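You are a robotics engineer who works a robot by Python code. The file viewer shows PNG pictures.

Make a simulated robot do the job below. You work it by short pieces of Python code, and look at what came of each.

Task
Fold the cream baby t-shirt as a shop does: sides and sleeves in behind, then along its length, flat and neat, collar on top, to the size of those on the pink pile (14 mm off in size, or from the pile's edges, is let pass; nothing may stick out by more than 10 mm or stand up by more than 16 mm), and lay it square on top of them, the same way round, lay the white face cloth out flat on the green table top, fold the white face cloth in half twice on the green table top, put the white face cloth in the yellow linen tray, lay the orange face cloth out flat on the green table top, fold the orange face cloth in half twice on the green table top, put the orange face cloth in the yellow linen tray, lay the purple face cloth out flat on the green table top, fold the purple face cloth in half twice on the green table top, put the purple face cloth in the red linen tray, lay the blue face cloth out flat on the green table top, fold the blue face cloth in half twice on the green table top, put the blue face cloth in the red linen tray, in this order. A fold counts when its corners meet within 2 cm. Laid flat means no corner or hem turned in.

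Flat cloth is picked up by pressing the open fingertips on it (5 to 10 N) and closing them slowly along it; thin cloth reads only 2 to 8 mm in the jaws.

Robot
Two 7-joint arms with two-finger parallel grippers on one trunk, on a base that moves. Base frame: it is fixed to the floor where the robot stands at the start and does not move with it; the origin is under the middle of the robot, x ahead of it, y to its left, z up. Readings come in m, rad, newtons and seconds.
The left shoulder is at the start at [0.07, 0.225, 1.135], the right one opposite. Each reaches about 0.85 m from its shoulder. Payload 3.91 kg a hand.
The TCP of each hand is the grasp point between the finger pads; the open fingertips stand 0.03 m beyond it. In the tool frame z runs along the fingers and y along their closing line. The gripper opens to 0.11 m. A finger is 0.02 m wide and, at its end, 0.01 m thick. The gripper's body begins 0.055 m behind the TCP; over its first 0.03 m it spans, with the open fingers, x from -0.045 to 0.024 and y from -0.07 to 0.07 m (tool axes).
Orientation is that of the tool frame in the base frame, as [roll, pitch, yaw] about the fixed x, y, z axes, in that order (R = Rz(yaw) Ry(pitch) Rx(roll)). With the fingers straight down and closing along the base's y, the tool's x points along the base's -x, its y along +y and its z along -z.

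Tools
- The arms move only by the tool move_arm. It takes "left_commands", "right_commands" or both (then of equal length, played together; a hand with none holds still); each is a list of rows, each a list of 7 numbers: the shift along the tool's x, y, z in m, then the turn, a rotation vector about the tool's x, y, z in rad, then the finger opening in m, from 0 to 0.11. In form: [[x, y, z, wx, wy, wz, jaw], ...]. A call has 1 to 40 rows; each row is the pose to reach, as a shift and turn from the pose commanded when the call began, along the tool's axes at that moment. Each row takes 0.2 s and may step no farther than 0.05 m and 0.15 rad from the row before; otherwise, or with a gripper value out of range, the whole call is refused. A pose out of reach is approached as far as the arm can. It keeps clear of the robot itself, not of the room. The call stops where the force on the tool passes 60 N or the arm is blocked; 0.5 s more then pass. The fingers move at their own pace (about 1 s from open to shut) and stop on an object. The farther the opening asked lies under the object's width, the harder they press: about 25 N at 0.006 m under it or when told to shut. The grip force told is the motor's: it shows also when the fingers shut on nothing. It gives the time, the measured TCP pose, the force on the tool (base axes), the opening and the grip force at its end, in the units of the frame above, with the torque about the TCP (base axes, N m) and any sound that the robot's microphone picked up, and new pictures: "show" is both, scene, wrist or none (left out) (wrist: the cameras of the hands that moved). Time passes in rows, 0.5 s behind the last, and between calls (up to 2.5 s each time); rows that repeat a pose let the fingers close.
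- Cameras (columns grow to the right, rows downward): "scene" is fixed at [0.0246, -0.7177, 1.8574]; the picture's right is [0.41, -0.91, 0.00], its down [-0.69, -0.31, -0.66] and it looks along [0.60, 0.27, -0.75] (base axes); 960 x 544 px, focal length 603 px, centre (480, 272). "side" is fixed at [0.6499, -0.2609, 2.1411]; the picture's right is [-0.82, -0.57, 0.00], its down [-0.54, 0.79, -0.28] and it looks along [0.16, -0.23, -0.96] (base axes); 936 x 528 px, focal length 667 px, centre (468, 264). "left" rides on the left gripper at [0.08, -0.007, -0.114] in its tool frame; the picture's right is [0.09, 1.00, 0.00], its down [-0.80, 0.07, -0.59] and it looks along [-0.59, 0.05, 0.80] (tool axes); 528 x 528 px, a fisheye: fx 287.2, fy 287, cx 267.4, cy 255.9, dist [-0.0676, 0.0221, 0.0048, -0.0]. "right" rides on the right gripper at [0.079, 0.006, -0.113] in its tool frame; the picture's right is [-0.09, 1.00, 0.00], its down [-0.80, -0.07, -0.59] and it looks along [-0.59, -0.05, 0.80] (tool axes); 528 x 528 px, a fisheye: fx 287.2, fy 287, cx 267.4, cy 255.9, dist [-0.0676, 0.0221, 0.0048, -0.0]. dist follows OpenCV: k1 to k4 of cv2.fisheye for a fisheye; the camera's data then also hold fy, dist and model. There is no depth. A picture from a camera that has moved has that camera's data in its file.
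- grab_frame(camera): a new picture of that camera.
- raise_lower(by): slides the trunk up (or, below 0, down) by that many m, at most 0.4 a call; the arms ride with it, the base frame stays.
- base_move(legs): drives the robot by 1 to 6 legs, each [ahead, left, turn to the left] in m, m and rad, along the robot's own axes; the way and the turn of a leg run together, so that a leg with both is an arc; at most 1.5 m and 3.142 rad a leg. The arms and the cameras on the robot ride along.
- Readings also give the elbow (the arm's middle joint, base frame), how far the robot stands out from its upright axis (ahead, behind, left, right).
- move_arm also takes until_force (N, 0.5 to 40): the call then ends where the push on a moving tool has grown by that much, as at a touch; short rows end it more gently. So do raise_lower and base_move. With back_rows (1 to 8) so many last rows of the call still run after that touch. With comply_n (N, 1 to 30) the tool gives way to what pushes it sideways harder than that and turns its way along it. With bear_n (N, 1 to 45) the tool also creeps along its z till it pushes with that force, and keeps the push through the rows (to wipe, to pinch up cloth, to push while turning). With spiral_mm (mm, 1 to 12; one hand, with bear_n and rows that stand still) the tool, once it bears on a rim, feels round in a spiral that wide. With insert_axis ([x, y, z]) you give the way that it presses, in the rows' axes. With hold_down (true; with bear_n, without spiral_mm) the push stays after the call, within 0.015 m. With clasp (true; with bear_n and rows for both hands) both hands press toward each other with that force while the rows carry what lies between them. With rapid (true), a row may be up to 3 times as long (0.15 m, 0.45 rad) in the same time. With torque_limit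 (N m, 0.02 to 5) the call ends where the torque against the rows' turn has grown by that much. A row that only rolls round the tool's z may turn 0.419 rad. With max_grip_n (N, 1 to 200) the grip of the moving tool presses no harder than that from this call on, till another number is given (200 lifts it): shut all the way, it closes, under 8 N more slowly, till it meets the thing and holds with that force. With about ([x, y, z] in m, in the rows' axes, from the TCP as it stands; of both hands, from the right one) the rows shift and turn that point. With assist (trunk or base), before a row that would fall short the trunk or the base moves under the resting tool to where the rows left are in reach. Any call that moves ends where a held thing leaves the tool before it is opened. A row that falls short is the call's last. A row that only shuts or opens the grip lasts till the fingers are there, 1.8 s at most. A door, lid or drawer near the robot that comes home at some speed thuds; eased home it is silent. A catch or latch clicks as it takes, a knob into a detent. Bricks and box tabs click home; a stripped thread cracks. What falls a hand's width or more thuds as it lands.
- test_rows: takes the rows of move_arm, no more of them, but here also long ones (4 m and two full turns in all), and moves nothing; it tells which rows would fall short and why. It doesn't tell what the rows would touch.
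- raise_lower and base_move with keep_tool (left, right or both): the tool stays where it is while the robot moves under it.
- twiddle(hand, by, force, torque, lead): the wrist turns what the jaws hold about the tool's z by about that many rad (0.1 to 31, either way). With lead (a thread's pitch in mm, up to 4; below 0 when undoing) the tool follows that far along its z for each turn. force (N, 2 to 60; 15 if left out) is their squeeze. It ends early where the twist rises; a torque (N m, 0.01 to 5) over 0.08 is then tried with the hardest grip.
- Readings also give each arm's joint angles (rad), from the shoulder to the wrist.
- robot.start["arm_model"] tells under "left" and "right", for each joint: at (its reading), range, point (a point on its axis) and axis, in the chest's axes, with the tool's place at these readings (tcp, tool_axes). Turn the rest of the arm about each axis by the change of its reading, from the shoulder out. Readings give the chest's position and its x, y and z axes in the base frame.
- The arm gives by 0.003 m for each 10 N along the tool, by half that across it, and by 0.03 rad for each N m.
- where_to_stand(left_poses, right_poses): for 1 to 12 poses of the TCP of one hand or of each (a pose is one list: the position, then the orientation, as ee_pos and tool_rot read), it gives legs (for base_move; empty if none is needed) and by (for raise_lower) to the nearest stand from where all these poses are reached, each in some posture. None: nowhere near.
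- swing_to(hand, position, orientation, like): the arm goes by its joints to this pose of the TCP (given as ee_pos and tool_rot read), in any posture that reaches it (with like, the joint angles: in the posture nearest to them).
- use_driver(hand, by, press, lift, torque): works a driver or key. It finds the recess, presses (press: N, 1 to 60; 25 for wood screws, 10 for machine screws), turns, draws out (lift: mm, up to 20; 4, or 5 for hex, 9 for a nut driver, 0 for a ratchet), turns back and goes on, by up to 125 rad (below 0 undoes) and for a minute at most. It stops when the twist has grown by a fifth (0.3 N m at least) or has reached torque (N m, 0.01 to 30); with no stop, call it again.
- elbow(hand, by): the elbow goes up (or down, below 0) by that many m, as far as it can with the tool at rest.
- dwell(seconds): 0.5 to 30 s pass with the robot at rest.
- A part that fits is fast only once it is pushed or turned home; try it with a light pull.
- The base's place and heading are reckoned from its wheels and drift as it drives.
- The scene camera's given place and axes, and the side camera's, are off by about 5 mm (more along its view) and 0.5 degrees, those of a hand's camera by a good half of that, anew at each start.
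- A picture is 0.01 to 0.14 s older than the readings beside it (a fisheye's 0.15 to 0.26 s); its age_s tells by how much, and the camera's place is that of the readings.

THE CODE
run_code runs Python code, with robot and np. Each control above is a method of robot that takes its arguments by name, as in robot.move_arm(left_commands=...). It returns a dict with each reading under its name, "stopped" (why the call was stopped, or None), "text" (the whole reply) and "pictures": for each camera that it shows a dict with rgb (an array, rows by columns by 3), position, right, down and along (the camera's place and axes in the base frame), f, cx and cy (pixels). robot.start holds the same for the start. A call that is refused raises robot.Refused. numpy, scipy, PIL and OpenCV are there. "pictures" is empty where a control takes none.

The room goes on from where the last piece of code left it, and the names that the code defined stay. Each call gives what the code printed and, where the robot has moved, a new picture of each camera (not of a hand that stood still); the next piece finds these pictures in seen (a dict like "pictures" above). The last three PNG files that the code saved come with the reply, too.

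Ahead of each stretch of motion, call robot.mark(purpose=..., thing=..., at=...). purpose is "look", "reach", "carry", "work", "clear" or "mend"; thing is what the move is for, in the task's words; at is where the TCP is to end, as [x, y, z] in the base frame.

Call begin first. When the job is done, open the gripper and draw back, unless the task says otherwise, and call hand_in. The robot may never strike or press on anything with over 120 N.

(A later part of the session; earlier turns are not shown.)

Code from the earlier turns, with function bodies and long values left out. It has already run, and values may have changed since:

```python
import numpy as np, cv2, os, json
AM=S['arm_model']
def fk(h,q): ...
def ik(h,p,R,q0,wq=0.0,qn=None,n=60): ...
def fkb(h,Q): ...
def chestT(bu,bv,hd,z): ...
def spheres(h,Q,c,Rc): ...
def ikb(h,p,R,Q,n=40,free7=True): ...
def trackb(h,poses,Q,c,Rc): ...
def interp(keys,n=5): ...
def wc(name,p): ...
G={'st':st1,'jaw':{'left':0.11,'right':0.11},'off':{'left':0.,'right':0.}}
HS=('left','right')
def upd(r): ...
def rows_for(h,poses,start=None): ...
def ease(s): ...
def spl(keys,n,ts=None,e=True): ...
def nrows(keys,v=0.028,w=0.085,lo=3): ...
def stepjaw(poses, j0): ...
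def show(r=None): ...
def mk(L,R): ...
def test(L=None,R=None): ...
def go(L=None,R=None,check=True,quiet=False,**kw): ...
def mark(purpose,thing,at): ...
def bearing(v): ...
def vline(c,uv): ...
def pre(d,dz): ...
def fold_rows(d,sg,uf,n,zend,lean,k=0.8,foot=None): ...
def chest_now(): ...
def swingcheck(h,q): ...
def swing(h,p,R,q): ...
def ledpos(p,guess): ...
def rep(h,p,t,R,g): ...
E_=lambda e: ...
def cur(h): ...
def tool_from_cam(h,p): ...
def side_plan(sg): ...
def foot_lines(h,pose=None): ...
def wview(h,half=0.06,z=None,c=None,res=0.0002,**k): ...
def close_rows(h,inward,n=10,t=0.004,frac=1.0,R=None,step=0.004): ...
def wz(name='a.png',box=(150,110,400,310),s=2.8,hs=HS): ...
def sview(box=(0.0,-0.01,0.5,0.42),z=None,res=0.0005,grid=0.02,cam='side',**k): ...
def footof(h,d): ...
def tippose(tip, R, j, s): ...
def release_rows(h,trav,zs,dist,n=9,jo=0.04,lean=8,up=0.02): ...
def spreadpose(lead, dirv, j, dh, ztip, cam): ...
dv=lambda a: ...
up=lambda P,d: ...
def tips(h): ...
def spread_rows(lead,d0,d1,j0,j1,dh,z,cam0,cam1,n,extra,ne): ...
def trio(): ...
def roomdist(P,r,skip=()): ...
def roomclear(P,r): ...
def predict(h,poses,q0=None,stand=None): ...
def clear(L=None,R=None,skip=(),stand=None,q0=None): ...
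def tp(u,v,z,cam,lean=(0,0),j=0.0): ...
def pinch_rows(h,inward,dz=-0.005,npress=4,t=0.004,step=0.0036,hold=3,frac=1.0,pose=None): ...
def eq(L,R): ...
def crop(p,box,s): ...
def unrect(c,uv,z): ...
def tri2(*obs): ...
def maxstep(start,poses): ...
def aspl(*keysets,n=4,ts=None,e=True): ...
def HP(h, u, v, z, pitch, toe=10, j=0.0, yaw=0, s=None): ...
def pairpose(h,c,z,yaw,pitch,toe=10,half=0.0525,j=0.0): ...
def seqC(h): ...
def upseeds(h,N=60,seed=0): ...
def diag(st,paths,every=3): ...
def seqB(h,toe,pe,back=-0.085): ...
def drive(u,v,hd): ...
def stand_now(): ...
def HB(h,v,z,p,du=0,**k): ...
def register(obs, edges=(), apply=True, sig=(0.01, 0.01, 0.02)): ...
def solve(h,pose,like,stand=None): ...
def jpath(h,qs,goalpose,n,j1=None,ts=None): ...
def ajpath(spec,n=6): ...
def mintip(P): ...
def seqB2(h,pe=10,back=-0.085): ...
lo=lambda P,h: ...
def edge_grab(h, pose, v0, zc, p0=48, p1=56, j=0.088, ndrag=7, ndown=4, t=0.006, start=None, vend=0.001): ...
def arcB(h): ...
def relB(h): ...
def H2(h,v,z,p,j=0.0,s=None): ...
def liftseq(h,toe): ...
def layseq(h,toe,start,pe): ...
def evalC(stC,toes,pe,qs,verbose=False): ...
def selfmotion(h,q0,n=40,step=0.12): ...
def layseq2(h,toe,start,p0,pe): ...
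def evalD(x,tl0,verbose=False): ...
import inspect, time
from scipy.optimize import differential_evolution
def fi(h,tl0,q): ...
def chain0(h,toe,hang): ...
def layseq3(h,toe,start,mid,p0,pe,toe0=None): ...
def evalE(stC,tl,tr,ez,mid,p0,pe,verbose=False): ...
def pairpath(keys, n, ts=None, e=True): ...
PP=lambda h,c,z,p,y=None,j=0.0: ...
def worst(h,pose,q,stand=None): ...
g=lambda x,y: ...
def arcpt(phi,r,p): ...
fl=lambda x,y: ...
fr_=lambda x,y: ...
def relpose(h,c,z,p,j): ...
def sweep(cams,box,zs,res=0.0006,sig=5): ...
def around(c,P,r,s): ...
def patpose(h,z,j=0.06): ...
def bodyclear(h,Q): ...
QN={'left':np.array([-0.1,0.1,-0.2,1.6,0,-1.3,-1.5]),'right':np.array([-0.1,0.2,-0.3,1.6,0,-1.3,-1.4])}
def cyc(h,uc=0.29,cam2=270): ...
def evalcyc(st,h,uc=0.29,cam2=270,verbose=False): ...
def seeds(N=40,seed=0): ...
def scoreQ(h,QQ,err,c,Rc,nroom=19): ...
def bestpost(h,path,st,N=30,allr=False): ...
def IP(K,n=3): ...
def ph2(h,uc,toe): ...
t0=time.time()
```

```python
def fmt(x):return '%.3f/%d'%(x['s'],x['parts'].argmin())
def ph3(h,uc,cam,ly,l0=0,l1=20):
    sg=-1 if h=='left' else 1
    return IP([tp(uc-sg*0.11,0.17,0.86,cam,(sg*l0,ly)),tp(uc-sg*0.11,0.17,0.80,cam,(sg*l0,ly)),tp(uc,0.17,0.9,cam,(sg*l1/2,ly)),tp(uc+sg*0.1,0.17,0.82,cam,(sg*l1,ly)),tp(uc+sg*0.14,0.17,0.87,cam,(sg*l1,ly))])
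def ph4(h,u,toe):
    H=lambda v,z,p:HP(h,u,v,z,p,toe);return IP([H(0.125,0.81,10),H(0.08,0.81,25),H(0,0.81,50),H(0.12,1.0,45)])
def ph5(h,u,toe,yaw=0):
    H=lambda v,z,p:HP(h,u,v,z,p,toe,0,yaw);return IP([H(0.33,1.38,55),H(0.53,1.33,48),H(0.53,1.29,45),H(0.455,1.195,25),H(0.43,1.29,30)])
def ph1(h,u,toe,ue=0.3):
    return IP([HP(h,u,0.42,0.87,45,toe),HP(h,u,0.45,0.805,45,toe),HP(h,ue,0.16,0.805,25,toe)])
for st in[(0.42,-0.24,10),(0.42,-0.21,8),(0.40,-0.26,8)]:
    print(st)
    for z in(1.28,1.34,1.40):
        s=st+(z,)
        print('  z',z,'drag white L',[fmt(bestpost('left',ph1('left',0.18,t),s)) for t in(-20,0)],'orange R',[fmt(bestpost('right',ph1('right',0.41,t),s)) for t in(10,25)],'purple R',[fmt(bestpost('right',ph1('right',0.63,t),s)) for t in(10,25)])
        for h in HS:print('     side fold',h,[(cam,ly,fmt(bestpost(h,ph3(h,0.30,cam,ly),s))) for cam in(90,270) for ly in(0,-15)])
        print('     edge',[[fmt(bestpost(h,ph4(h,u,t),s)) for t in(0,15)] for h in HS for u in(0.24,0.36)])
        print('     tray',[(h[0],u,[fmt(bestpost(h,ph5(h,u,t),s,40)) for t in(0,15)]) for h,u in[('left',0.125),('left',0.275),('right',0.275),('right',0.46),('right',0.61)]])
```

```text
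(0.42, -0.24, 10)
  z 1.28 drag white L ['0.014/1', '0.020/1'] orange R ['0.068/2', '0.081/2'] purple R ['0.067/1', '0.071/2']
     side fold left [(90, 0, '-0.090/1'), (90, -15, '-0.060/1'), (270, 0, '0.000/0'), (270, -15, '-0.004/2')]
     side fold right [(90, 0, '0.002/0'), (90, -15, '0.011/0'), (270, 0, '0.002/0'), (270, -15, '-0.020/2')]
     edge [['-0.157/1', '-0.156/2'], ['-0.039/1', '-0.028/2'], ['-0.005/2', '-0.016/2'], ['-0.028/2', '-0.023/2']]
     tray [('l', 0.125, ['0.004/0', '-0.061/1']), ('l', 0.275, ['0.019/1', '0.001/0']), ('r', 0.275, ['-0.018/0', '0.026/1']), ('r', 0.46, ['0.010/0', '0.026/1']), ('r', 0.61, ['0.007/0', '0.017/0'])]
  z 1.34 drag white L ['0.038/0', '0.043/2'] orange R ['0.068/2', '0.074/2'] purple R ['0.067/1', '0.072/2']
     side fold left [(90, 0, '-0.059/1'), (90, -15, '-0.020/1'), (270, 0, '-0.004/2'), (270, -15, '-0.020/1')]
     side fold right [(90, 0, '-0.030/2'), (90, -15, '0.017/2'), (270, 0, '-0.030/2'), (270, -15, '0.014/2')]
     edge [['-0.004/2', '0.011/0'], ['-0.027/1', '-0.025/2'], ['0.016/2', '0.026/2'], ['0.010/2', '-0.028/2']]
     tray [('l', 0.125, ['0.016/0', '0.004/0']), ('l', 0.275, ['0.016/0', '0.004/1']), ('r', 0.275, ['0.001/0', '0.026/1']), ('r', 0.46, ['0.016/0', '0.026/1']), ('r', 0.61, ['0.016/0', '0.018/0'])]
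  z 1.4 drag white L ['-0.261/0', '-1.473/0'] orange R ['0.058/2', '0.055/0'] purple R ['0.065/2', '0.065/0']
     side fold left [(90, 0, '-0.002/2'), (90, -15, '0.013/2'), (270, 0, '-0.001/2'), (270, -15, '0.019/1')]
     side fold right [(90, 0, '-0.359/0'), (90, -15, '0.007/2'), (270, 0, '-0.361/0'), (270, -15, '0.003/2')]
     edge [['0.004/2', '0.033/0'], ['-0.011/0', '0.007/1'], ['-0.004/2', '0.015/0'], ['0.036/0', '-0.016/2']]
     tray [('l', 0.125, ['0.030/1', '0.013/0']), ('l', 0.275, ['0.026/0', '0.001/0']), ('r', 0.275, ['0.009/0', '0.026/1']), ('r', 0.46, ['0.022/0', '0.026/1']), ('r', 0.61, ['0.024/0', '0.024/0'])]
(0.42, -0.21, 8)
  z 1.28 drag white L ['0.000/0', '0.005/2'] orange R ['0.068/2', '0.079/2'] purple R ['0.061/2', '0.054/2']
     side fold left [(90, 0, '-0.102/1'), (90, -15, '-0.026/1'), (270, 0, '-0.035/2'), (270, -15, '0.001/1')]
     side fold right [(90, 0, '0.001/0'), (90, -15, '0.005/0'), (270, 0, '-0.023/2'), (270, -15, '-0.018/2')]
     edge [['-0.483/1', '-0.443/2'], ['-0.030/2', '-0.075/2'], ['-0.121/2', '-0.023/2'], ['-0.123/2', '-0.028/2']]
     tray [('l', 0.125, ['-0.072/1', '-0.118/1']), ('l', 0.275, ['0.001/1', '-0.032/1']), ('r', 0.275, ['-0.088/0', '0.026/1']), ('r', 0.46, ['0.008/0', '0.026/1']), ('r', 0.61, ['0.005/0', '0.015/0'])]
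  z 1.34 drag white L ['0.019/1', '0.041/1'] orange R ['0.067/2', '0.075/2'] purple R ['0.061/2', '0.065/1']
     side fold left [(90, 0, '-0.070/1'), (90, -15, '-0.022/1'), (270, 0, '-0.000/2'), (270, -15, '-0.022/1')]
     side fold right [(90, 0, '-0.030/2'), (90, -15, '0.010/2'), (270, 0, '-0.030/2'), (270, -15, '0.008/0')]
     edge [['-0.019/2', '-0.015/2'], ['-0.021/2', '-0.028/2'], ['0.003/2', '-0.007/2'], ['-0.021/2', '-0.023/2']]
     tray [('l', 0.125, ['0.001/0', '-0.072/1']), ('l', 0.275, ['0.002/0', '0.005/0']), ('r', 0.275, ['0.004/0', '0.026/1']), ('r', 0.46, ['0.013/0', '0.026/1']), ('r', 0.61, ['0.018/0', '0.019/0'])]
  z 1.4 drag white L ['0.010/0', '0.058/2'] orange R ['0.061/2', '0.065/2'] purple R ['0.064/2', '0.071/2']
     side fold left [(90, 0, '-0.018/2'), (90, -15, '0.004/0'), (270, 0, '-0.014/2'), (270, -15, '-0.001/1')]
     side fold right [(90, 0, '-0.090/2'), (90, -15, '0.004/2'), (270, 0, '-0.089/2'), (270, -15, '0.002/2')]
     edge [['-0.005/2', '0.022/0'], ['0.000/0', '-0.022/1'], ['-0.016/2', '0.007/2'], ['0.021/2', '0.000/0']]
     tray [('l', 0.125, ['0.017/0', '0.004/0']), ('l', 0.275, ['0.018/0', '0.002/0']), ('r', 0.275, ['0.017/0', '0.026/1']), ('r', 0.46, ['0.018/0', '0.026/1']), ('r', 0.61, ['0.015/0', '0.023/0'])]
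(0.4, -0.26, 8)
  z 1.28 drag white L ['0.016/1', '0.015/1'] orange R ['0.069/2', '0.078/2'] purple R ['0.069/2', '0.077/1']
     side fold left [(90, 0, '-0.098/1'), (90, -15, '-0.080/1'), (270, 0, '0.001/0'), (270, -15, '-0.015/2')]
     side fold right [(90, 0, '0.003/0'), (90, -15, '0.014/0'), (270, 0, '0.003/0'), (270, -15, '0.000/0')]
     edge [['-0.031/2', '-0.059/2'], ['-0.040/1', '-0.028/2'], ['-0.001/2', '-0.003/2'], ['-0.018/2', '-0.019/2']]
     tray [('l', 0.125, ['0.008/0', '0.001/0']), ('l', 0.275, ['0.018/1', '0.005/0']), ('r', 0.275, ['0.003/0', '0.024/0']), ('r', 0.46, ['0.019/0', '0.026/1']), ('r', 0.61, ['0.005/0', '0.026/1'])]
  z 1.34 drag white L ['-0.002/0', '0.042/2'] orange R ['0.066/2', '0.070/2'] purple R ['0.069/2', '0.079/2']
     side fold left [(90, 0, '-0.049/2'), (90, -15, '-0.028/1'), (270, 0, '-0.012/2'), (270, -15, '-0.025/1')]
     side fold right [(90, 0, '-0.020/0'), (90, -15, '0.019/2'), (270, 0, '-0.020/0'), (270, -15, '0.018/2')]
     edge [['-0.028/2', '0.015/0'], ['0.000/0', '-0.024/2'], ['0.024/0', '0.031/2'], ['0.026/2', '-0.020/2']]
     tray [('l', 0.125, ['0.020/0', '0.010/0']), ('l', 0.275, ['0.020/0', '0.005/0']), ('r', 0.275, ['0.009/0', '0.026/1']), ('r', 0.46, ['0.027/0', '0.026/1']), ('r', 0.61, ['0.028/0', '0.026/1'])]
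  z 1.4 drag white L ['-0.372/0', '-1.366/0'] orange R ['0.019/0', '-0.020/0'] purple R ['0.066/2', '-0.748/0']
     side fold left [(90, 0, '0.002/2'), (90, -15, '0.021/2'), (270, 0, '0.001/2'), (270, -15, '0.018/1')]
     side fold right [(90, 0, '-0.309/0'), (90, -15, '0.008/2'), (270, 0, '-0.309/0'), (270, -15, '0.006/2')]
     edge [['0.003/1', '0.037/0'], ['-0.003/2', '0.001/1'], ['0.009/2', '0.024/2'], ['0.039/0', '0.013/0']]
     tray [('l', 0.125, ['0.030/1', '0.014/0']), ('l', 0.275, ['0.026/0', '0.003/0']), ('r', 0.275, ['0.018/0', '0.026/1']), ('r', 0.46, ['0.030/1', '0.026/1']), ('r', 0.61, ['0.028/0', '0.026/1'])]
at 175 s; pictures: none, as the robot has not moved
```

```python
def ph3b(h,uc,cam,ly,l1=10,v=0.17):
    sg=-1 if h=='left' else 1
    return IP([tp(uc+sg*0.11,v,0.86,cam,(0,ly)),tp(uc+sg*0.11,v,0.80,cam,(0,ly)),tp(uc,v,0.9,cam,(sg*l1/2,ly)),tp(uc-sg*0.095,v,0.82,cam,(sg*l1,ly)),tp(uc-sg*0.12,v,0.87,cam,(sg*(l1+5),ly))])
for st in[(0.42,-0.24,10,1.39),(0.44,-0.24,14,1.39),(0.42,-0.26,12,1.36)]:
    print(st)
    for h in HS:
        for cam in(90,270):print('  ',h,cam,[(ly,l1,fmt(bestpost(h,ph3b(h,0.30,cam,ly,l1),st))) for ly in(0,-12) for l1 in(0,15)])
st=(0.42,-0.24,10,1.39)
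for h,path in[('right',ph3b('right',0.30,270,0,15)),('left',ph3b('left',0.30,270,0,15)),('left',ph5('left',0.125,0)),('left',ph5('left',0.275,0)),('right',ph5('right',0.5,15))]:
    b=bestpost(h,path,st,50);print(h,np.round(b['parts'],3));print(np.round(np.c_[b['Q'],b['P'][:,5]][::3],2))
```

```text
(0.42, -0.24, 10, 1.39)
   left 90 [(0, 0, '0.007/2'), (0, 15, '0.000/0'), (-12, 0, '0.039/2'), (-12, 15, '0.024/1')]
   left 270 [(0, 0, '0.007/2'), (0, 15, '-0.009/2'), (-12, 0, '0.041/1'), (-12, 15, '0.030/1')]
   right 90 [(0, 0, '0.003/2'), (0, 15, '0.039/2'), (-12, 0, '0.018/2'), (-12, 15, '0.045/2')]
   right 270 [(0, 0, '0.002/0'), (0, 15, '0.030/0'), (-12, 0, '0.018/2'), (-12, 15, '0.043/2')]
(0.44, -0.24, 14, 1.39)
   left 90 [(0, 0, '0.014/1'), (0, 15, '0.014/1'), (-12, 0, '0.037/2'), (-12, 15, '0.036/1')]
   left 270 [(0, 0, '0.005/2'), (0, 15, '-0.000/1'), (-12, 0, '0.043/1'), (-12, 15, '0.034/2')]
   right 90 [(0, 0, '0.003/0'), (0, 15, '0.042/2'), (-12, 0, '0.019/2'), (-12, 15, '0.046/2')]
   right 270 [(0, 0, '0.002/2'), (0, 15, '0.029/0'), (-12, 0, '0.019/2'), (-12, 15, '0.045/2')]
(0.42, -0.26, 12, 1.36)
   left 90 [(0, 0, '0.003/0'), (0, 15, '0.003/0'), (-12, 0, '0.032/2'), (-12, 15, '0.010/1')]
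   left 270 [(0, 0, '-0.007/2'), (0, 15, '-0.027/2'), (-12, 0, '0.032/2'), (-12, 15, '0.016/2')]
   right 90 [(0, 0, '0.004/0'), (0, 15, '0.045/2'), (-12, 0, '0.021/2'), (-12, 15, '0.047/0')]
   right 270 [(0, 0, '0.004/0'), (0, 15, '0.024/0'), (-12, 0, '0.016/2'), (-12, 15, '0.035/2')]
right [0.023 0.123 0.037]
[[ 0.91  0.39 -1.46  1.44 -1.3  -0.57  2.67  0.68  0.1   1.22]
 [ 0.81  0.34 -1.48  1.25 -1.13 -0.59  2.49  0.67  0.09  1.19]
 [ 0.93  0.18 -1.37  1.32 -1.31 -0.57  2.7   0.62  0.11  1.22]
 [ 0.82 -0.1  -1.39  0.82 -0.92 -0.5   2.32  0.54  0.07  1.19]
 [ 0.84 -0.05 -1.33  0.98 -0.97 -0.52  2.39  0.55  0.08  1.2 ]]
left [0.015 0.011 0.054]
[[ 1.57  0.34 -2.46  1.53 -0.69  0.03  2.61  0.05  0.05  1.37]
 [ 1.4   0.28 -2.46  1.34 -0.63  0.02  2.55  0.07  0.05  1.33]
 [ 1.65  0.19 -2.41  1.61 -0.63  0.09  2.81  0.09  0.07  1.4 ]
 [ 1.37 -0.01 -2.4   1.29 -0.48  0.1   2.8   0.15  0.08  1.32]
 [ 1.47  0.04 -2.34  1.43 -0.46  0.11  2.85  0.14  0.08  1.35]]
left [0.028 0.03  0.048]
[[ 0.73 -0.09 -0.02  2.02  0.21 -1.81 -1.88  0.17  0.    1.18]
 [ 1.14 -0.15  0.06  1.05  0.18 -1.36 -1.88  0.18  0.07  1.29]
 [ 1.1  -0.15  0.06  1.03  0.18 -1.34 -1.88  0.18  0.06  1.27]
 [ 0.96 -0.09 -0.05  1.12  0.24 -1.65 -1.88  0.17  0.04  1.24]
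 [ 1.01 -0.07 -0.07  1.32  0.25 -1.82 -1.87  0.16  0.05  1.25]]
left [0.025 0.03  0.038]
[[ 0.77 -0.07 -0.41  2.    0.   -1.81 -1.28  0.17  0.01  1.19]
 [ 1.14 -0.22 -0.26  1.03 -0.01 -1.36 -1.36  0.21  0.07  1.29]
 [ 1.1  -0.22 -0.27  1.01 -0.01 -1.34 -1.36  0.21  0.06  1.28]
 [ 0.95 -0.23 -0.24  1.11 -0.03 -1.65 -1.37  0.21  0.04  1.24]
 [ 1.   -0.23 -0.24  1.31 -0.03 -1.81 -1.37  0.21  0.05  1.25]]
right [0.022 0.026 0.089]
[[ 2.08  1.05 -1.5   2.19 -1.32 -0.32  1.17  0.85  0.05  1.47]
 [ 1.81  0.73 -1.51  1.33 -1.03 -0.23  0.6   0.77  0.12  1.45]
 [ 1.76  0.73 -1.53  1.32 -1.01 -0.21  0.6   0.77  0.12  1.44]
 [ 1.67  0.73 -1.53  1.36 -1.2  -0.06  0.74  0.77  0.13  1.42]
 [ 1.85  0.79 -1.5   1.51 -1.32 -0.05  0.84  0.79  0.11  1.46]]
at 175 s; pictures: none, as the robot has not moved
```

```python
S1=(0.43,-0.24,12,1.385)
def ph2v(h,uc,toes,pe=-10):
    sg=-1 if h=='left' else 1;H=lambda v,z,p,t:HP(h,uc+sg*0.105,v,z,p,t)
    return IP([H(0.24,0.80,0,toes[0]),H(0.26,1.07,30,toes[1]),H(0.04,0.81,20,toes[2]),H(0,0.805,48,toes[3]),H(0.11,0.9,22,toes[3]),H(0.21,0.82,pe,toes[3]),H(0.24,0.88,pe+8,toes[3])])
for toes in[(0,0,0,0),(10,10,10,10),(12,20,20,18),(15,22,22,22)]:
    QQ,s,parts,P,r=bestpost('right',ph2v('right',0.30,toes),S1,60,True);o=np.argsort(QQ[:,0,6]);print(toes)
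    for i in o[::max(1,len(o)//9)]:print('   ',np.round(QQ[i,0],2),np.round(P[i,0,5],2),'%.3f'%s[i],np.round(parts[i],3),np.round(QQ[i,9],2),np.round(QQ[i,-1],2))
for toes in[(0,0,0,0),(-5,-5,0,0),(4,4,4,4)]:
    b=bestpost('left',ph2v('left',0.30,toes),S1,60);print(toes,np.round(b['parts'],3));print(np.round(np.c_[b['Q'],b['P'][:,5]][::3],2))
```

```text
[0.63 0.02 1.12] -0.769 [ 0.     0.043 -0.01 ] [ 0.55  0.07 -2.06  1.45 -1.18 -1.78  1.86] [ 0.84  0.29 -1.09  1.14 -1.47 -0.68  0.86]
    [ 0.55  0.17 -0.73  0.98 -1.11 -1.04  0.3 ] [0.64 0.04 1.14] -0.783 [ 0.     0.043 -0.016] [ 0.49  0.06 -1.99  1.38 -1.4  -1.83  2.01] [ 0.84  0.29 -1.09  1.14 -1.47 -0.68  0.86]
    [ 0.73  0.23 -1.1   0.96 -1.16 -0.75  0.57] [0.64 0.08 1.17] -0.786 [0.    0.043 0.052] [ 0.47  0.05 -1.97  1.37 -1.44 -1.85  2.05] [ 0.84  0.29 -1.09  1.14 -1.47 -0.68  0.86]
    [ 1.06  0.23 -1.77  1.01 -1.04 -0.26  0.97] [0.63 0.13 1.24] -0.322 [0.   0.08 0.03] [ 0.61  0.09 -2.14  1.51 -0.91 -1.75  1.65] [ 0.39 -0.13 -0.05  1.14 -1.47 -1.66  0.21]
(10, 10, 10, 10)
    [ 0.19 -0.4   0.05  1.18  0.77 -1.24 -2.09] [ 0.51 -0.08  1.12] -0.306 [ 0.     0.094 -0.03 ] [-0.98 -0.36 -0.3   1.66  0.19  0.15 -1.82] [ 0.3  -0.31 -0.19  1.25  1.43 -1.52 -2.51]
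    [ 0.13 -0.29 -0.06  1.24  0.44 -1.32 -1.7 ] [ 0.54 -0.09  1.1 ] -0.016 [ 0.017  0.094 -0.016] [-0.64  0.14 -0.9   1.59  0.87 -0.09 -1.3 ] [ 0.13 -0.19 -0.21  1.47  0.5  -1.6  -1.63]
    [ 0.11 -0.22 -0.09  1.27  0.17 -1.34 -1.42] [ 0.56 -0.09  1.1 ] -0.001 [ 0.026  0.094 -0.001] [-0.24  0.32 -1.45  1.51  1.24 -0.43 -1.  ] [ 0.1  -0.19 -0.11  1.5  -0.02 -1.6  -1.2 ]
    [ 0.13 -0.12 -0.11  1.26 -0.29 -1.34 -0.96] [ 0.59 -0.08  1.09] -0.566 [0.    0.094 0.005] [ 0.1   0.3  -1.92  1.45  1.47 -0.76 -0.81] [ 0.12 -0.2  -0.02  1.48 -0.44 -1.6  -0.87]
    [ 0.23  0.03 -0.22  1.18 -0.79 -1.23 -0.38] [ 0.62 -0.04  1.1 ] -0.284 [0.    0.094 0.002] [ 0.56  0.09 -2.57  1.4   1.47 -1.33 -0.31] [ 0.11 -0.2  -0.06  1.49 -0.24 -1.6  -1.03]
    [ 0.33  0.14 -0.4   1.12 -0.98 -1.08 -0.06] [ 0.64 -0.01  1.11] -0.252 [0.    0.087 0.   ] [ 0.86  0.   -2.57  1.66 -0.18 -1.64  1.32] [ 0.33 -0.1   0.03  1.24 -1.46 -1.49  0.11]
    [ 0.43  0.22 -0.59  1.09 -1.06 -0.93  0.14] [0.66 0.02 1.12] -0.614 [ 0.     0.087 -0.007] [ 0.86  0.   -2.57  1.66 -0.18 -1.64  1.32] [ 0.33 -0.1   0.03  1.24 -1.46 -1.49  0.11]
    [ 0.55  0.31 -0.84  1.09 -1.08 -0.75  0.34] [0.67 0.05 1.15] -0.492 [0.    0.087 0.035] [ 0.86  0.   -2.57  1.66 -0.18 -1.64  1.32] [ 0.33 -0.1   0.03  1.24 -1.46 -1.49  0.11]
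    [ 0.76  0.38 -1.25  1.11 -1.02 -0.48  0.61] [0.68 0.09 1.18] -0.635 [0.    0.087 0.035] [ 0.86  0.   -2.57  1.66 -0.18 -1.64  1.32] [ 0.33 -0.1   0.03  1.24 -1.46 -1.49  0.11]
    [ 1.01  0.39 -1.72  1.15 -0.88 -0.21  0.89] [0.68 0.13 1.23] -0.252 [0.    0.087 0.035] [ 0.86  0.   -2.57  1.66 -0.18 -1.64  1.32] [ 0.33 -0.1   0.03  1.24 -1.46 -1.49  0.11]
    [ 1.26  0.29 -2.19  1.21 -0.65  0.02  1.21] [0.64 0.15 1.29] 0.017 [0.017 0.074 0.051] [ 0.81  0.01 -2.45  1.62 -0.64 -1.65  1.67] [ 1.29  0.45 -1.9   1.39 -0.94 -0.06  1.14]
(12, 20, 20, 18)
    [ 0.17 -0.4   0.08  1.21  0.69 -1.25 -2.05] [ 0.51 -0.09  1.12] -0.264 [ 0.     0.097 -0.03 ] [-1.   -0.4  -0.14  1.69 -0.13  0.09 -1.86] [ 0.25 -0.39  0.01  1.34  1.27 -1.5  -2.54]
    [ 0.1  -0.26 -0.03  1.27  0.22 -1.33 -1.52] [ 0.55 -0.1   1.1 ] -0.026 [ 0.01   0.097 -0.026] [-0.94 -0.15 -0.36  1.69  0.17  0.09 -1.64] [ 0.08 -0.32  0.03  1.53  0.18 -1.57 -1.55]
    [ 0.1  -0.21 -0.04  1.28 -0.01 -1.34 -1.29] [ 0.56 -0.09  1.1 ] -0.021 [ 0.012  0.097 -0.021] [-0.75  0.16 -0.72  1.66  0.57 -0.01 -1.33] [ 0.07 -0.31  0.07  1.53 -0.03 -1.57 -1.38]
    [ 0.15 -0.08 -0.09  1.24 -0.54 -1.29 -0.73] [ 0.6  -0.07  1.09] -0.002 [ 0.023  0.097 -0.002] [-0.31  0.42 -1.34  1.59  1.03 -0.29 -0.95] [ 0.19 -0.25  0.24  1.39 -1.11 -1.54 -0.44]
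    [ 0.24  0.06 -0.23  1.17 -0.87 -1.17 -0.31] [ 0.63 -0.04  1.1 ] -0.025 [ 0.     0.096 -0.013] [-0.13  0.45 -1.59  1.56  1.16 -0.43 -0.83] [ 0.29 -0.08  0.09  1.28 -1.46 -1.35  0.04]
    [ 0.34  0.17 -0.43  1.12 -1.01 -1.01 -0.02] [ 0.65 -0.01  1.11] -1.002 [ 0.     0.073 -0.021] [-0.12  0.45 -1.6   1.56  1.17 -0.43 -0.83] [ 0.36  0.15 -0.24  1.28 -1.46 -1.04  0.3 ]
    [ 0.4   0.23 -0.56  1.11 -1.05 -0.91  0.11] [0.66 0.01 1.12] -1.799 [0.    0.063 0.043] [-0.02  0.44 -1.74  1.54  1.24 -0.51 -0.77] [ 0.44  0.29 -0.46  1.3  -1.4  -0.84  0.42]
    [ 0.57  0.34 -0.9   1.1  -1.06 -0.67  0.37] [0.68 0.05 1.15] 0.015 [0.015 0.061 0.044] [ 0.04  0.43 -1.82  1.54  1.27 -0.56 -0.74] [ 0.48  0.35 -0.58  1.31 -1.37 -0.75  0.48]
    [ 0.76  0.41 -1.26  1.13 -1.   -0.44  0.6 ] [0.69 0.09 1.19] -0.114 [0.    0.09  0.065] [ 0.33  0.32 -2.25  1.49  1.46 -0.85 -0.56] [ 1.64  0.3  -2.55  1.52 -0.3   0.18  1.5 ]
    [ 1.01  0.41 -1.72  1.17 -0.85 -0.19  0.87] [0.68 0.13 1.23] -0.137 [0.    0.09  0.065] [ 0.34  0.32 -2.26  1.48  1.47 -0.86 -0.55] [ 1.64  0.3  -2.55  1.52 -0.3   0.18  1.5 ]
    [ 1.35  0.24 -2.39  1.25 -0.47  0.09  1.34] [0.63 0.16 1.31] -0.126 [0.    0.09  0.064] [ 0.47  0.25 -2.44  1.47  1.47 -1.01 -0.42] [ 1.64  0.3  -2.55  1.52 -0.3   0.18  1.5 ]
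(15, 22, 22, 22)
    [ 0.14 -0.39  0.12  1.25  0.52 -1.28 -1.94] [ 0.51 -0.09  1.11] -0.281 [ 0.    0.1  -0.03] [-0.99 -0.4  -0.07  1.69 -0.26  0.06 -1.86] [ 0.08 -0.38  0.11  1.53  0.3  -1.56 -1.75]
    [ 0.09 -0.28  0.05  1.29  0.11 -1.33 -1.5 ] [ 0.54 -0.1   1.1 ] -0.030 [ 0.004  0.1   -0.03 ] [-0.95 -0.18 -0.27  1.7  -0.01  0.08 -1.67] [ 0.08 -0.38  0.21  1.53 -0.22 -1.56 -1.32]
    [ 0.09 -0.22  0.03  1.29 -0.14 -1.33 -1.24] [ 0.56 -0.1   1.1 ] -0.030 [ 0.003  0.1   -0.03 ] [-0.78  0.17 -0.64  1.68  0.43  0.02 -1.33] [ 0.08 -0.38  0.19  1.53 -0.14 -1.56 -1.39]
    [ 0.19 -0.   -0.11  1.19 -0.8  -1.19 -0.47] [ 0.62 -0.05  1.1 ] -0.021 [ 0.009  0.074 -0.021] [-0.3   0.47 -1.34  1.61  0.96 -0.25 -0.89] [ 0.36  0.23 -0.3   1.31 -1.41 -0.88  0.3 ]
    [ 0.31  0.16 -0.37  1.14 -1.   -0.99 -0.08] [ 0.65 -0.01  1.11] -1.693 [0.    0.073 0.042] [-0.29  0.48 -1.36  1.61  0.97 -0.26 -0.89] [ 0.37  0.24 -0.33  1.31 -1.4  -0.86  0.31]
    [ 0.37  0.23 -0.5   1.12 -1.04 -0.88  0.06] [0.67 0.   1.12] -1.693 [0.    0.073 0.042] [-0.29  0.48 -1.36  1.61  0.97 -0.26 -0.89] [ 0.37  0.24 -0.33  1.31 -1.4  -0.86  0.31]
    [ 0.52  0.35 -0.83  1.12 -1.04 -0.65  0.31] [0.69 0.04 1.14] 0.023 [0.023 0.065 0.045] [-0.09  0.5  -1.63  1.58  1.11 -0.39 -0.76] [ 0.5   0.42 -0.65  1.34 -1.29 -0.61  0.47]
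    [ 0.72  0.44 -1.21  1.15 -0.97 -0.41  0.55] [0.7  0.08 1.18] 0.019 [0.019 0.069 0.054] [ 0.26  0.42 -2.13  1.53  1.34 -0.68 -0.55] [ 0.9   0.62 -1.36  1.42 -0.99 -0.2   0.79]
    [ 0.93  0.45 -1.6   1.18 -0.84 -0.21  0.78] [0.7  0.11 1.22] -0.004 [0.    0.092 0.067] [ 0.43  0.31 -2.4   1.49  1.46 -0.87 -0.44] [ 1.62  0.35 -2.56  1.53 -0.22  0.18  1.46]
    [ 1.21  0.38 -2.11  1.24 -0.6   0.01  1.11] [0.67 0.15 1.28] -0.043 [0.    0.092 0.067] [ 0.44  0.3  -2.42  1.49  1.47 -0.89 -0.43] [ 1.62  0.35 -2.56  1.53 -0.22  0.18  1.46]
(0, 0, 0, 0) [0.048 0.091 0.043]
[[ 0.31 -0.04 -0.21  1.07 -0.12 -1.38 -1.46  0.19 -0.11  1.11]
 [ 0.11 -0.04 -0.17  2.   -0.16 -1.6  -1.46  0.2  -0.17  1.09]
 [-0.57  0.26 -0.25  1.92 -0.04 -0.96 -1.37  0.15 -0.38  1.13]
 [-0.83  0.36 -0.31  1.83  0.2  -0.12 -1.41  0.14 -0.44  1.18]
 [-0.41  0.18 -0.2   2.06 -0.18 -1.23 -1.33  0.17 -0.33  1.11]
 [ 0.33 -0.06 -0.17  1.08 -0.23 -1.6  -1.38  0.19 -0.1   1.11]
 [ 0.3  -0.06 -0.15  1.3  -0.24 -1.65 -1.37  0.19 -0.11  1.11]]
(-5, -5, 0, 0) [0.043 0.062 0.043]
[[ 0.32 -0.02 -0.33  1.06  0.02 -1.39 -1.47  0.18 -0.11  1.11]
 [ 0.16  0.13 -0.36  2.    0.06 -1.61 -1.44  0.15 -0.16  1.09]
 [-0.59  0.19 -0.21  1.92 -0.02 -0.96 -1.49  0.17 -0.38  1.13]
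 [-0.86  0.26 -0.22  1.83  0.1  -0.11 -1.5   0.17 -0.44  1.18]
 [-0.43  0.13 -0.19  2.06 -0.07 -1.24 -1.47  0.18 -0.33  1.11]
 [ 0.33 -0.06 -0.19  1.09 -0.09 -1.6  -1.49  0.19 -0.11  1.11]
 [ 0.3  -0.06 -0.18  1.3  -0.1  -1.65 -1.49  0.19 -0.11  1.11]]
(4, 4, 4, 4) [0.035 0.085 0.017]
[[ 0.31 -0.08 -0.1   1.06 -0.11 -1.39 -1.55  0.2  -0.11  1.11]
 [ 0.1  -0.16 -0.06  2.   -0.18 -1.6  -1.58  0.23 -0.16  1.09]
 [-0.61 -0.03 -0.01  1.92 -0.2  -0.97 -1.62  0.24 -0.37  1.13]
 [-0.88 -0.01  0.07  1.82 -0.3  -0.13 -1.68  0.24 -0.43  1.18]
 [-0.45 -0.07 -0.03  2.06 -0.24 -1.25 -1.57  0.24 -0.33  1.11]
 [ 0.32 -0.09 -0.09  1.09 -0.13 -1.6  -1.53  0.2  -0.1   1.11]
 [ 0.29 -0.1  -0.08  1.3  -0.14 -1.65 -1.53  0.2  -0.11  1.11]]
at 175 s; pictures: none, as the robot has not moved
```

```python
def evalph2(x,verbose=False):
    u,v,hd,z,uc,tl,tr=x;st=(u,v,hd,z);o={}
    for h,t in(('left',tl),('right',tr)):
        path=ph2v(h,uc,(t*0.6,t,t,t),-12);c,Rc=chestT(*st)
        Q0=np.array([QN[h]]*5)+np.outer([-0.6,-0.3,0,0.3,0.6],[0,0,0,0,-1,0,1])
        Q=ikb(h,Rc.T@(path[0][0]-c),Rc.T@path[0][1],Q0,20)
        if not len(Q):return -1
        QQ,err=trackb(h,[(k[0],k[1]) for k in path],Q,c,Rc);s,parts,P,r=scoreQ(h,QQ,err,c,Rc);o[h]=(np.sort(s)[-min(3,len(s))],parts[s.argmax()],QQ[s.argmax()],P[s.argmax()],r)
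    a,b=o['left'],o['right'];D=(np.linalg.norm(a[3][:,:,None]-b[3][:,None],axis=-1)-a[4][:,None]-b[4][None]).min()
    leg=min(np.hypot(u-0.046,v-0.066),np.hypot(u-0.70,v-0.06))-0.33
    if verbose:
        print(a[0],a[1],b[0],b[1],D,leg);print(np.round(np.c_[a[2],a[3][:,5],b[2],b[3][:,5]][::3],2))
    return min(a[0],b[0],D+0.01,leg+0.04)
t0=time.time()
r=differential_evolution(lambda x:-evalph2(x),[(0.33,0.46),(-0.32,-0.2),(-5,15),(1.28,1.44),(0.28,0.345),(-14,5),(-16,5)],maxiter=14,popsize=6,seed=2,polish=False,tol=0)
print(np.round(r.x,3),-r.fun,time.time()-t0);evalph2(r.x,True)
```

```text
[  0.448  -0.296  14.316   1.388   0.306  -2.687 -10.366] 0.023397808171776134 45.61310791969299
0.02683838887700152 [0.0392 0.0859 0.0411] 0.023397808171776134 [0.0258 0.0874 0.0317] 0.06411242049764332 0.10599210562553724
[[ 0.63 -0.13 -0.24  0.59 -0.03 -1.23 -1.53  0.21 -0.09  1.16  0.44 -0.08 -0.38  0.87 -0.04 -1.38 -0.91  0.58 -0.04  1.13]
 [ 0.31 -0.02 -0.27  1.75 -0.02 -1.54 -1.51  0.2  -0.18  1.11  0.52  0.28 -0.8   1.78  0.1  -1.84 -0.66  0.67 -0.01  1.14]
 [-0.36  0.21 -0.32  1.78  0.03 -1.04 -1.46  0.18 -0.38  1.1   0.25  0.36 -1.33  1.61  0.22 -1.5  -0.2   0.71 -0.08  1.11]
 [-0.64  0.33 -0.36  1.76  0.2  -0.23 -1.44  0.16 -0.46  1.15  0.66  0.1  -2.27  1.43  0.54 -1.73  0.36  0.62 -0.    1.15]
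 [-0.19  0.15 -0.3   1.88 -0.02 -1.28 -1.45  0.18 -0.33  1.09  0.31  0.38 -1.18  1.77  0.34 -1.66 -0.48  0.72 -0.06  1.12]
 [ 0.7  -0.14 -0.24  0.52 -0.05 -1.44 -1.51  0.21 -0.08  1.17  0.51 -0.15 -0.32  0.79  0.08 -1.59 -1.07  0.56 -0.03  1.14]
 [ 0.59 -0.11 -0.25  0.87 -0.06 -1.55 -1.5   0.2  -0.1   1.15  0.47 -0.08 -0.41  1.06  0.11 -1.69 -1.05  0.58 -0.04  1.13]]
at 175 s; pictures: none, as the robot has not moved
```

```python
for st in[(0.44,-0.27,13,1.34),(0.44,-0.26,13,1.36),(0.43,-0.28,12,1.33),(0.44,-0.25,13,1.37),(0.45,-0.28,15,1.33)]:
    print(st,'ph2',[round(evalph2(st+(0.31,-3,t)),3) for t in(-14,-10,-5)],'R out',fmt(bestpost('right',ph2v('right',0.31,(15,25,25,25)),st)),'dragW',fmt(bestpost('left',ph1('left',0.175,0,0.31),st)),
      'sideR',[fmt(bestpost('right',ph3b('right',0.31,c,-10,15),st)) for c in(90,270)],'sideL',[fmt(bestpost('left',ph3b('left',0.31,c,-12,5),st)) for c in(90,270)],
      'edge',fmt(bestpost('left',ph4('left',0.25,0),st)),fmt(bestpost('right',ph4('right',0.37,15),st)),
      'tray',[fmt(bestpost(h,ph5(h,u,t),st,40)) for h,u,t in[('left',0.125,0),('left',0.275,0),('right',0.46,15),('right',0.61,15)]])
```

```text
(0.44, -0.27, 13, 1.34) ph2 [np.float64(-0.024), np.float64(-0.048), np.float64(-0.024)] R out 0.039/0 dragW -1.570/0 sideR ['0.047/2', '0.021/2'] sideL ['0.023/2', '0.022/2'] edge 0.008/2 -0.020/2 tray ['0.030/1', '0.015/0', '0.026/1', '0.017/0']
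(0.44, -0.26, 13, 1.36) ph2 [np.float64(-0.051), np.float64(-0.017), np.float64(-0.017)] R out 0.040/0 dragW -0.400/0 sideR ['0.047/0', '0.031/2'] sideL ['0.026/1', '0.031/2'] edge 0.007/2 -0.020/2 tray ['0.030/1', '0.027/1', '0.026/1', '0.022/0']
(0.43, -0.28, 12, 1.33) ph2 [np.float64(-0.027), np.float64(-0.091), np.float64(-0.027)] R out 0.042/0 dragW -1.559/0 sideR ['0.045/0', '0.014/0'] sideL ['0.015/2', '0.017/2'] edge 0.006/2 -0.026/2 tray ['0.030/1', '0.016/0', '0.026/1', '0.026/1']
(0.44, -0.25, 13, 1.37) ph2 [np.float64(-0.061), np.float64(-0.015), np.float64(-0.015)] R out 0.044/0 dragW -1.544/0 sideR ['0.047/2', '0.031/2'] sideL ['0.027/2', '0.036/2'] edge 0.008/2 -0.020/2 tray ['0.030/1', '0.021/1', '0.026/1', '0.025/0']
(0.45, -0.28, 15, 1.33) ph2 [np.float64(-0.07), np.float64(-0.087), np.float64(-0.004)] R out 0.033/0 dragW -1.518/0 sideR ['0.045/2', '0.017/2'] sideL ['0.011/2', '0.012/2'] edge 0.024/2 0.003/0 tray ['-0.024/0', '-0.014/0', '0.026/1', '0.018/0']
at 175 s; pictures: none, as the robot has not moved
```

```python
S1=(0.43,-0.26,12,1.38);S1L=(0.43,-0.26,12,1.30)
bL=bestpost('left',IP([HP('left',0.19,0.33,0.90,40,0)])+ph1('left',0.175,0,0.31),S1L,50);print(np.round(bL['parts'],3));print(np.round(np.c_[bL['Q'],bL['P'][:,5]],2))
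bR=bestpost('right',IP([HP('right',0.47,0.17,0.92,10,20),HP('right',0.40,0.24,0.88,0,15)])+ph2v('right',0.31,(15,25,25,25)),S1,60);print(np.round(bR['parts'],3));print(np.round(np.c_[bR['Q'],bR['P'][:,5]][::3],2))
qLg,qRg=bL['Q'][0],bR['Q'][0]
c_,Rc_=chest_now()
for h,q in(('left',qLg),('right',qRg)):
    p,R,_,_=fk(h,q);print(h,'goal now',np.round(Rc_@p+c_,3),swingcheck(h,q))
    q0=np.array(G['st'][h+'_joint angles']);print(np.round(bodyclear(h,q0+(q-q0)*np.linspace(0,1,11)[:,None]),3))
```

```text
[0.051 0.057 0.043]
[[ 0.2   0.03 -0.23  1.6  -0.1  -1.09 -1.43  0.17 -0.17  1.01]
 [ 0.45 -0.01 -0.22  1.15 -0.09 -0.8  -1.45  0.17 -0.1   1.04]
 [ 0.49 -0.02 -0.23  1.02 -0.08 -0.72 -1.46  0.17 -0.08  1.05]
 [ 0.55 -0.04 -0.23  0.87 -0.07 -0.63 -1.46  0.17 -0.07  1.06]
 [ 0.63 -0.06 -0.23  0.68 -0.06 -0.53 -1.47  0.18 -0.05  1.07]
 [ 0.28 -0.02 -0.32  1.24  0.02 -0.85 -1.46  0.19 -0.14  1.02]
 [ 0.05  0.04 -0.48  1.56  0.18 -1.06 -1.47  0.18 -0.21  1.  ]
 [-0.07  0.17 -0.72  1.79  0.41 -1.22 -1.44  0.16 -0.25  1.  ]]
[0.042 0.068 0.064]
[[ 0.6   0.95 -1.1   1.94 -0.95 -0.52  0.75  0.84  0.01  1.23]
 [ 0.83  0.49 -1.14  1.31 -1.19 -0.43  0.73  0.71  0.08  1.2 ]
 [ 0.76  0.78 -1.05  1.83 -1.01 -0.6   0.71  0.8   0.05  1.23]
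 [ 0.4   0.92 -1.31  2.07 -0.24 -0.78  0.27  0.84 -0.02  1.2 ]
 [ 0.17  0.68 -1.76  1.76  0.87 -0.59 -0.47  0.79 -0.08  1.14]
 [ 0.36  0.88 -1.61  2.03  0.38 -0.78 -0.15  0.83 -0.03  1.19]
 [ 0.62  0.7  -1.17  1.55 -0.89 -0.34  0.63  0.78  0.03  1.19]
 [ 0.76  0.58 -1.14  1.29 -1.07 -0.19  0.61  0.74  0.06  1.2 ]]
left goal now [0.195 0.277 1.053] room 0.056 other -0.076 tipz 0.928 uv range [0.18 0.06] [0.69 0.37]
[0.016 0.017 0.018 0.02  0.022 0.023 0.024 0.027 0.03  0.035 0.038]
right goal now [0.51  0.197 0.998] room 0.018 other 0.006 tipz 0.927 uv range [0.45 0.1 ] [0.63 0.26]
[0.071 0.072 0.072 0.073 0.074 0.075 0.076 0.077 0.077 0.078 0.079]
at 175 s; pictures: none, as the robot has not moved
```

```python
def swingcheck2(h,q0,q,qo,stand=None):
    c_,Rc_=chest_now() if stand is None else chestT(*stand);path=np.array(q0)+(np.array(q)-q0)*np.linspace(0,1,30)[:,None]
    PP_,r=spheres(h,path,c_,Rc_);pp,RR,_,_=fkb(h,path)
    t=np.stack([(pp+RR@np.array([0,y,0.03]))@Rc_.T+c_ for y in(-0.04,0.04)]);tc=pp@Rc_.T+c_
    o='left' if h=='right' else 'right';Po,ro=spheres(o,np.array([qo]),c_,Rc_)
    D=(np.linalg.norm(PP_[:,:,None]-Po[0][None,None],axis=-1)-r[:,None]-ro[None]).min()
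    a,b=tc[0],tc[-1];d=(b-a)/np.linalg.norm(b-a);dev=np.linalg.norm(np.cross(tc-a,d),axis=1).max()
    return 'room %.3f other %.3f body %.3f tipz %.3f dev %.3f uv %s %s'%(roomclear(PP_,r).min(),D,bodyclear(h,path).min(),t[...,2].min(),dev,np.round(t[...,:2].min((0,1)),2),np.round(t[...,:2].max((0,1)),2))
pR,RR_,_,_=fk('right',qRg);goalR=(Rc_@pR+c_,Rc_@RR_,0.03)
for tl_ in[HP('left',0.36,0.10,0.97,10,5,0,40),HP('left',0.33,0.16,0.97,20,0,0,25),HP('left',0.30,0.2,0.99,30,0,0,20),HP('left',0.33,0.16,0.97,10,14,0,40)]:
    L,R=aspl([cur('left'),(tl_[0],tl_[1],0.0)],[cur('right'),up(cur('right'),0.02),goalR],n=8)
    res=clear(L,R);Q=res['left'][0];m=AM['left'];print(len(L),'mar',np.minimum(Q-m['lo'],m['hi']-Q).min().round(2),'body',bodyclear('left',Q).min().round(3),swingcheck2('left',Q[-1],qLg,res['right'][0][-1]))
```

```text
left {} err 0.000 end q [ 1.09  0.44 -1.63  1.83 -1.32 -0.67  1.57] elb [ 0.11 -0.08  1.3 ]
  right {'fan': '0.038@17/5'} err 0.000 end q [ 1.21  0.97 -1.84  1.97 -0.69 -0.37  0.96] elb [0.87 0.18 1.36]
  arms 0.030
19 mar 0.1 body 0.018 room 0.023 other -0.007 body 0.038 tipz 0.963 dev 0.232 uv [0.18 0.07] [0.5  0.38]
  left {} err 0.000 end q [ 1.16  0.4  -1.7   1.71 -1.2  -0.74  1.23] elb [ 0.12 -0.07  1.32]
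  right {'fan': '0.038@17/5'} err 0.000 end q [ 1.21  0.97 -1.84  1.97 -0.69 -0.37  0.96] elb [0.87 0.18 1.36]
  arms 0.018
19 mar 0.09 body 0.018 room 0.019 other 0.015 body 0.038 tipz 0.956 dev 0.227 uv [0.18 0.13] [0.48 0.38]
  left {} err 0.000 end q [ 1.28  0.47 -1.84  1.75 -0.95 -0.79  1.04] elb [ 0.1  -0.07  1.35]
  right {'fan': '0.038@17/5'} err 0.000 end q [ 1.21  0.97 -1.84  1.97 -0.69 -0.37  0.96] elb [0.87 0.18 1.36]
  arms 0.013
19 mar 0.08 body 0.017 room 0.009 other 0.034 body 0.038 tipz 0.970 dev 0.231 uv [0.18 0.17] [0.45 0.39]
  left {'wall': '0.049@18/5'} err 0.000 end q [ 1.18  0.56 -1.7   1.75 -0.99 -0.5   1.28] elb [ 0.09 -0.1   1.33]
  right {'fan': '0.038@17/5'} err 0.000 end q [ 1.21  0.97 -1.84  1.97 -0.69 -0.37  0.96] elb [0.87 0.18 1.36]
  arms 0.021
19 mar 0.11 body 0.018 room 0.008 other 0.041 body 0.038 tipz 0.963 dev 0.227 uv [0.18 0.13] [0.46 0.39]
at 175 s; pictures: none, as the robot has not moved
```

```python
pL,RL_,_,_=fk('left',qLg);goalL=(Rc_@pL+c_,Rc_@RL_,0.0)
def lpath(x,n=24):
    k1=tp(x[0],x[1],x[2],x[3],(x[4],x[5]),0.04);k2=tp(x[6],x[7],0.98,x[8],(x[9],x[10]),0.02)
    return spl([cur('left'),k1,k2,goalL],n)
Rpath=spl([cur('right'),up(cur('right'),0.02),(goalR[0]+[0.04,0.02,0],goalR[1],0.03)],24);QRp,PRp,rRp,_=predict('right',Rpath)
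def f(x,verbose=False):
    L=lpath(x);Q,P,r,e=predict('left',L);m=AM['left'];mar=np.minimum(Q-m['lo'],m['hi']-Q)
    D=(np.linalg.norm(P[:,:,None]-PRp[:,None],axis=-1)-r[:,None]-rRp[None]).min()
    parts=[mar[3:].min()*0.2+0.01,roomclear(P,r).min()-0.02,bodyclear('left',Q).min()+0.025,D+0.015]
    dq=np.abs(Q[-1]-qLg).max();ms=maxstep(cur('left'),L)
    if verbose:print(np.round(parts,3),dq,ms);print(np.round(np.c_[Q,P[:,5]][::2],2))
    return -(min(parts)-10*max(0,e-.002)-0.05*max(0,dq-0.25)-0.02*max(0,ms-0.9))
t0=time.time()
r=differential_evolution(f,[(0.42,0.56),(0.02,0.12),(0.92,1.0),(230,275),(-25,20),(-35,0),(0.25,0.45),(0.05,0.25),(190,240),(-20,25),(-40,0)],maxiter=14,popsize=4,seed=0,polish=False,tol=0)
print(np.round(r.x,3),-r.fun,time.time()-t0);f(r.x,True);xL=r.x
```

```text
[  0.464   0.057   0.982 247.286  11.837  -6.934   0.34    0.056 235.628 -10.706 -14.124] -0.018461068737713637 22.25340485572815
[0.013 0.063 0.036 0.039] 0.8584119332674557 0.9594560629751294
[[ 0.82 -0.16 -1.69  1.45 -1.42 -0.95  2.74  0.29 -0.04  1.23]
 [ 1.07 -0.26 -1.87  1.48 -1.45 -0.65  2.88  0.3   0.    1.29]
 [ 1.26 -0.29 -1.96  1.56 -1.45 -0.44  2.86  0.3   0.02  1.34]
 [ 1.35 -0.2  -1.98  1.68 -1.45 -0.39  2.75  0.27  0.03  1.36]
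 [ 1.25  0.12 -1.86  1.86 -1.45 -0.57  2.46  0.18 -0.01  1.33]
 [ 0.48  0.6  -0.99  2.01 -1.44 -0.86  1.56  0.12 -0.21  1.21]
 [ 0.16  0.6  -0.53  2.01 -1.42 -0.82  1.06  0.15 -0.28  1.18]
 [ 0.15  0.57 -0.38  1.93 -1.42 -0.8   0.75  0.15 -0.27  1.18]
 [ 0.19  0.45 -0.27  1.81 -1.4  -0.9   0.43  0.17 -0.25  1.17]
 [ 0.19  0.24 -0.12  1.71 -1.22 -1.11 -0.1   0.22 -0.22  1.15]
 [ 0.29  0.34 -0.34  1.65 -0.86 -1.04 -0.37  0.19 -0.21  1.16]
 [ 0.39  0.41 -0.53  1.6  -0.61 -0.98 -0.53  0.17 -0.19  1.18]]
at 175 s; pictures: none, as the robot has not moved
```

```python
q0L=np.array(G['st']['left_joint angles']);q0R=np.array(G['st']['right_joint angles'])
for qRo,nm in[(q0R,'R now'),(solve('right',(np.array([0.62,0.22,1.0]),goalR[1]),qRg),'R away')]:
  for tgt in[HP('left',0.36,0.06,0.95,20,0,0,24),HP('left',0.30,0.06,0.95,30,0,0,24),HP('left',0.26,0.12,0.98,35,0,0,15),HP('left',0.33,0.03,0.93,15,-5,0,35)]:
    q=solve('left',tgt,np.array([-0.2,0.1,-0.35,1.9,0,-1.2,-1.2]));print(nm,np.round(tgt[0],2),np.round(q,2),swingcheck2('left',q0L,q,qRo))
```

```text
R now [0.36 0.05 0.98] [ 0.01  0.5  -1.07  2.03  0.52 -1.43 -0.96] room 0.143 other -0.004 body 0.016 tipz 0.928 dev 0.055 uv [0.34 0.03] [0.66 0.14]
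R now [0.31 0.05 0.98] [-0.14  0.59 -0.95  2.08  0.67 -1.16 -1.15] room 0.146 other -0.005 body 0.016 tipz 0.926 dev 0.057 uv [0.29 0.03] [0.67 0.15]
R now [0.26 0.1  1.  ] [-0.27  0.39 -0.49  2.06  0.14 -1.08 -1.24] room 0.177 other -0.042 body 0.016 tipz 0.928 dev 0.105 uv [0.25 0.06] [0.68 0.2 ]
R now [0.34 0.03 0.96] [ 0.04  0.52 -1.09  1.99  0.59 -1.56 -0.83] room 0.139 other -0.006 body 0.016 tipz 0.919 dev 0.058 uv [ 0.31 -0.  ] [0.65 0.14]
R away [0.36 0.05 0.98] [ 0.01  0.5  -1.07  2.03  0.52 -1.43 -0.96] room 0.143 other 0.056 body 0.016 tipz 0.928 dev 0.055 uv [0.34 0.03] [0.66 0.14]
R away [0.31 0.05 0.98] [-0.14  0.59 -0.95  2.08  0.67 -1.16 -1.15] room 0.146 other 0.058 body 0.016 tipz 0.926 dev 0.057 uv [0.29 0.03] [0.67 0.15]
R away [0.26 0.1  1.  ] [-0.27  0.39 -0.49  2.06  0.14 -1.08 -1.24] room 0.177 other 0.029 body 0.016 tipz 0.928 dev 0.105 uv [0.25 0.06] [0.68 0.2 ]
R away [0.34 0.03 0.96] [ 0.04  0.52 -1.09  1.99  0.59 -1.56 -0.83] room 0.139 other 0.053 body 0.016 tipz 0.919 dev 0.058 uv [ 0.31 -0.  ] [0.65 0.14]
at 175 s; pictures: none, as the robot has not moved
```

```python
tgtL=HP('left',0.29,0.08,1.0,30,0,0,20);qL1=solve('left',tgtL,np.array([-0.2,0.1,-0.35,1.9,0,-1.2,-1.2]))
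for P_ in[HP('right',0.56,0.27,1.05,10,15,0.03,20),HP('right',0.56,0.27,1.05,10,15,0.03,45),HP('right',0.56,0.29,1.05,20,10,0.03,30),HP('right',0.54,0.28,1.05,15,15,0.03,30)]:
    R=aspl([cur('right'),P_]);res=clear(None,R);Q=res['right'][0];m=AM['right']
    print(len(R),np.minimum(Q-m['lo'],m['hi']-Q).min().round(2),swingcheck2('left',q0L,qL1,Q[-1]))
```

```text
right {'shelf': '0.048@12/19', 'fan': '0.002@12/5'} err 0.000 end q [ 1.47  1.13 -1.81  1.96 -0.97 -0.12  0.82] elb [0.91 0.16 1.41]
  arms 0.037
13 0.47 room 0.146 other 0.093 body 0.016 tipz 0.928 dev 0.070 uv [0.28 0.05] [0.66 0.16]
  right {'shelf': '0.012@8/22', 'trays': '0.025@8/22', 'fan': '0.015@8/5'} err 0.000 end q [ 1.52  1.08 -1.85  1.85 -1.01  0.07  0.37] elb [0.89 0.17 1.42]
  arms 0.040
9 0.46 room 0.146 other 0.116 body 0.016 tipz 0.928 dev 0.070 uv [0.28 0.05] [0.66 0.16]
  right {'shelf': '0.046@10/22', 'trays': '0.060@11/22', 'fan': '-0.006@11/5'} err 0.000 end q [ 1.47  1.17 -1.85  2.   -0.86 -0.26  0.6 ] elb [0.92 0.16 1.41]
  arms 0.038
12 0.47 room 0.146 other 0.097 body 0.016 tipz 0.928 dev 0.070 uv [0.28 0.05] [0.66 0.16]
  right {'shelf': '0.039@10/22', 'trays': '0.053@10/22', 'fan': '0.009@10/5'} err 0.000 end q [ 1.46  1.1  -1.81  1.93 -0.9  -0.12  0.63] elb [0.9  0.17 1.41]
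  arms 0.038
11 0.47 room 0.146 other 0.095 body 0.016 tipz 0.928 dev 0.070 uv [0.28 0.05] [0.66 0.16]
at 175 s; pictures: none, as the robot has not moved
```

```python
for P_ in[HP('right',0.48,0.27,0.99,10,15,0.03,20),HP('right',0.49,0.28,0.98,5,15,0.03,30),HP('right',0.47,0.29,0.98,15,15,0.03,25)]:
    R=aspl([cur('right'),(np.array([0.555,0.23,0.985]),cur('right')[1],0.05),P_]);res=clear(None,R);Q=res['right'][0];m=AM['right']
    print(len(R),np.minimum(Q-m['lo'],m['hi']-Q).min().round(2),swingcheck2('left',q0L,qL1,Q[-1]))
    R=aspl([cur('right'),P_]);res=clear(None,R)
```

```text
right {'shelf': '0.021@11/22', 'trays': '0.049@10/13'} err 0.000 end q [ 1.3   0.83 -1.76  1.74 -0.89 -0.21  0.86] elb [0.83 0.2  1.37]
  arms 0.045
19 0.36 room 0.146 other 0.052 body 0.016 tipz 0.928 dev 0.070 uv [0.28 0.05] [0.66 0.16]
  right {'shelf': '0.060@12/19'} err 0.000 end q [ 1.31  0.83 -1.78  1.74 -0.88 -0.21  0.86] elb [0.83 0.2  1.37]
  arms 0.037
  right {'shelf': '0.022@10/15', 'trays': '0.032@11/13'} err 0.000 end q [ 1.31  0.78 -1.77  1.58 -0.96 -0.03  0.65] elb [0.82 0.2  1.37]
  arms 0.045
17 0.36 room 0.146 other 0.079 body 0.016 tipz 0.928 dev 0.070 uv [0.28 0.05] [0.66 0.16]
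  right {'shelf': '0.037@10/15', 'trays': '0.045@10/13'} err 0.000 end q [ 1.33  0.78 -1.79  1.58 -0.95 -0.02  0.66] elb [0.82 0.2  1.37]
  arms 0.039
  right {'shelf': '0.024@11/22', 'trays': '0.038@10/13'} err 0.000 end q [ 1.27  0.82 -1.76  1.68 -0.8  -0.23  0.7 ] elb [0.83 0.2  1.36]
  arms 0.045
18 0.37 room 0.146 other 0.067 body 0.016 tipz 0.928 dev 0.070 uv [0.28 0.05] [0.66 0.16]
  right {'shelf': '0.055@11/19'} err 0.000 end q [ 1.29  0.82 -1.79  1.68 -0.79 -0.23  0.71] elb [0.83 0.2  1.37]
  arms 0.038
at 175 s; pictures: none, as the robot has not moved
```

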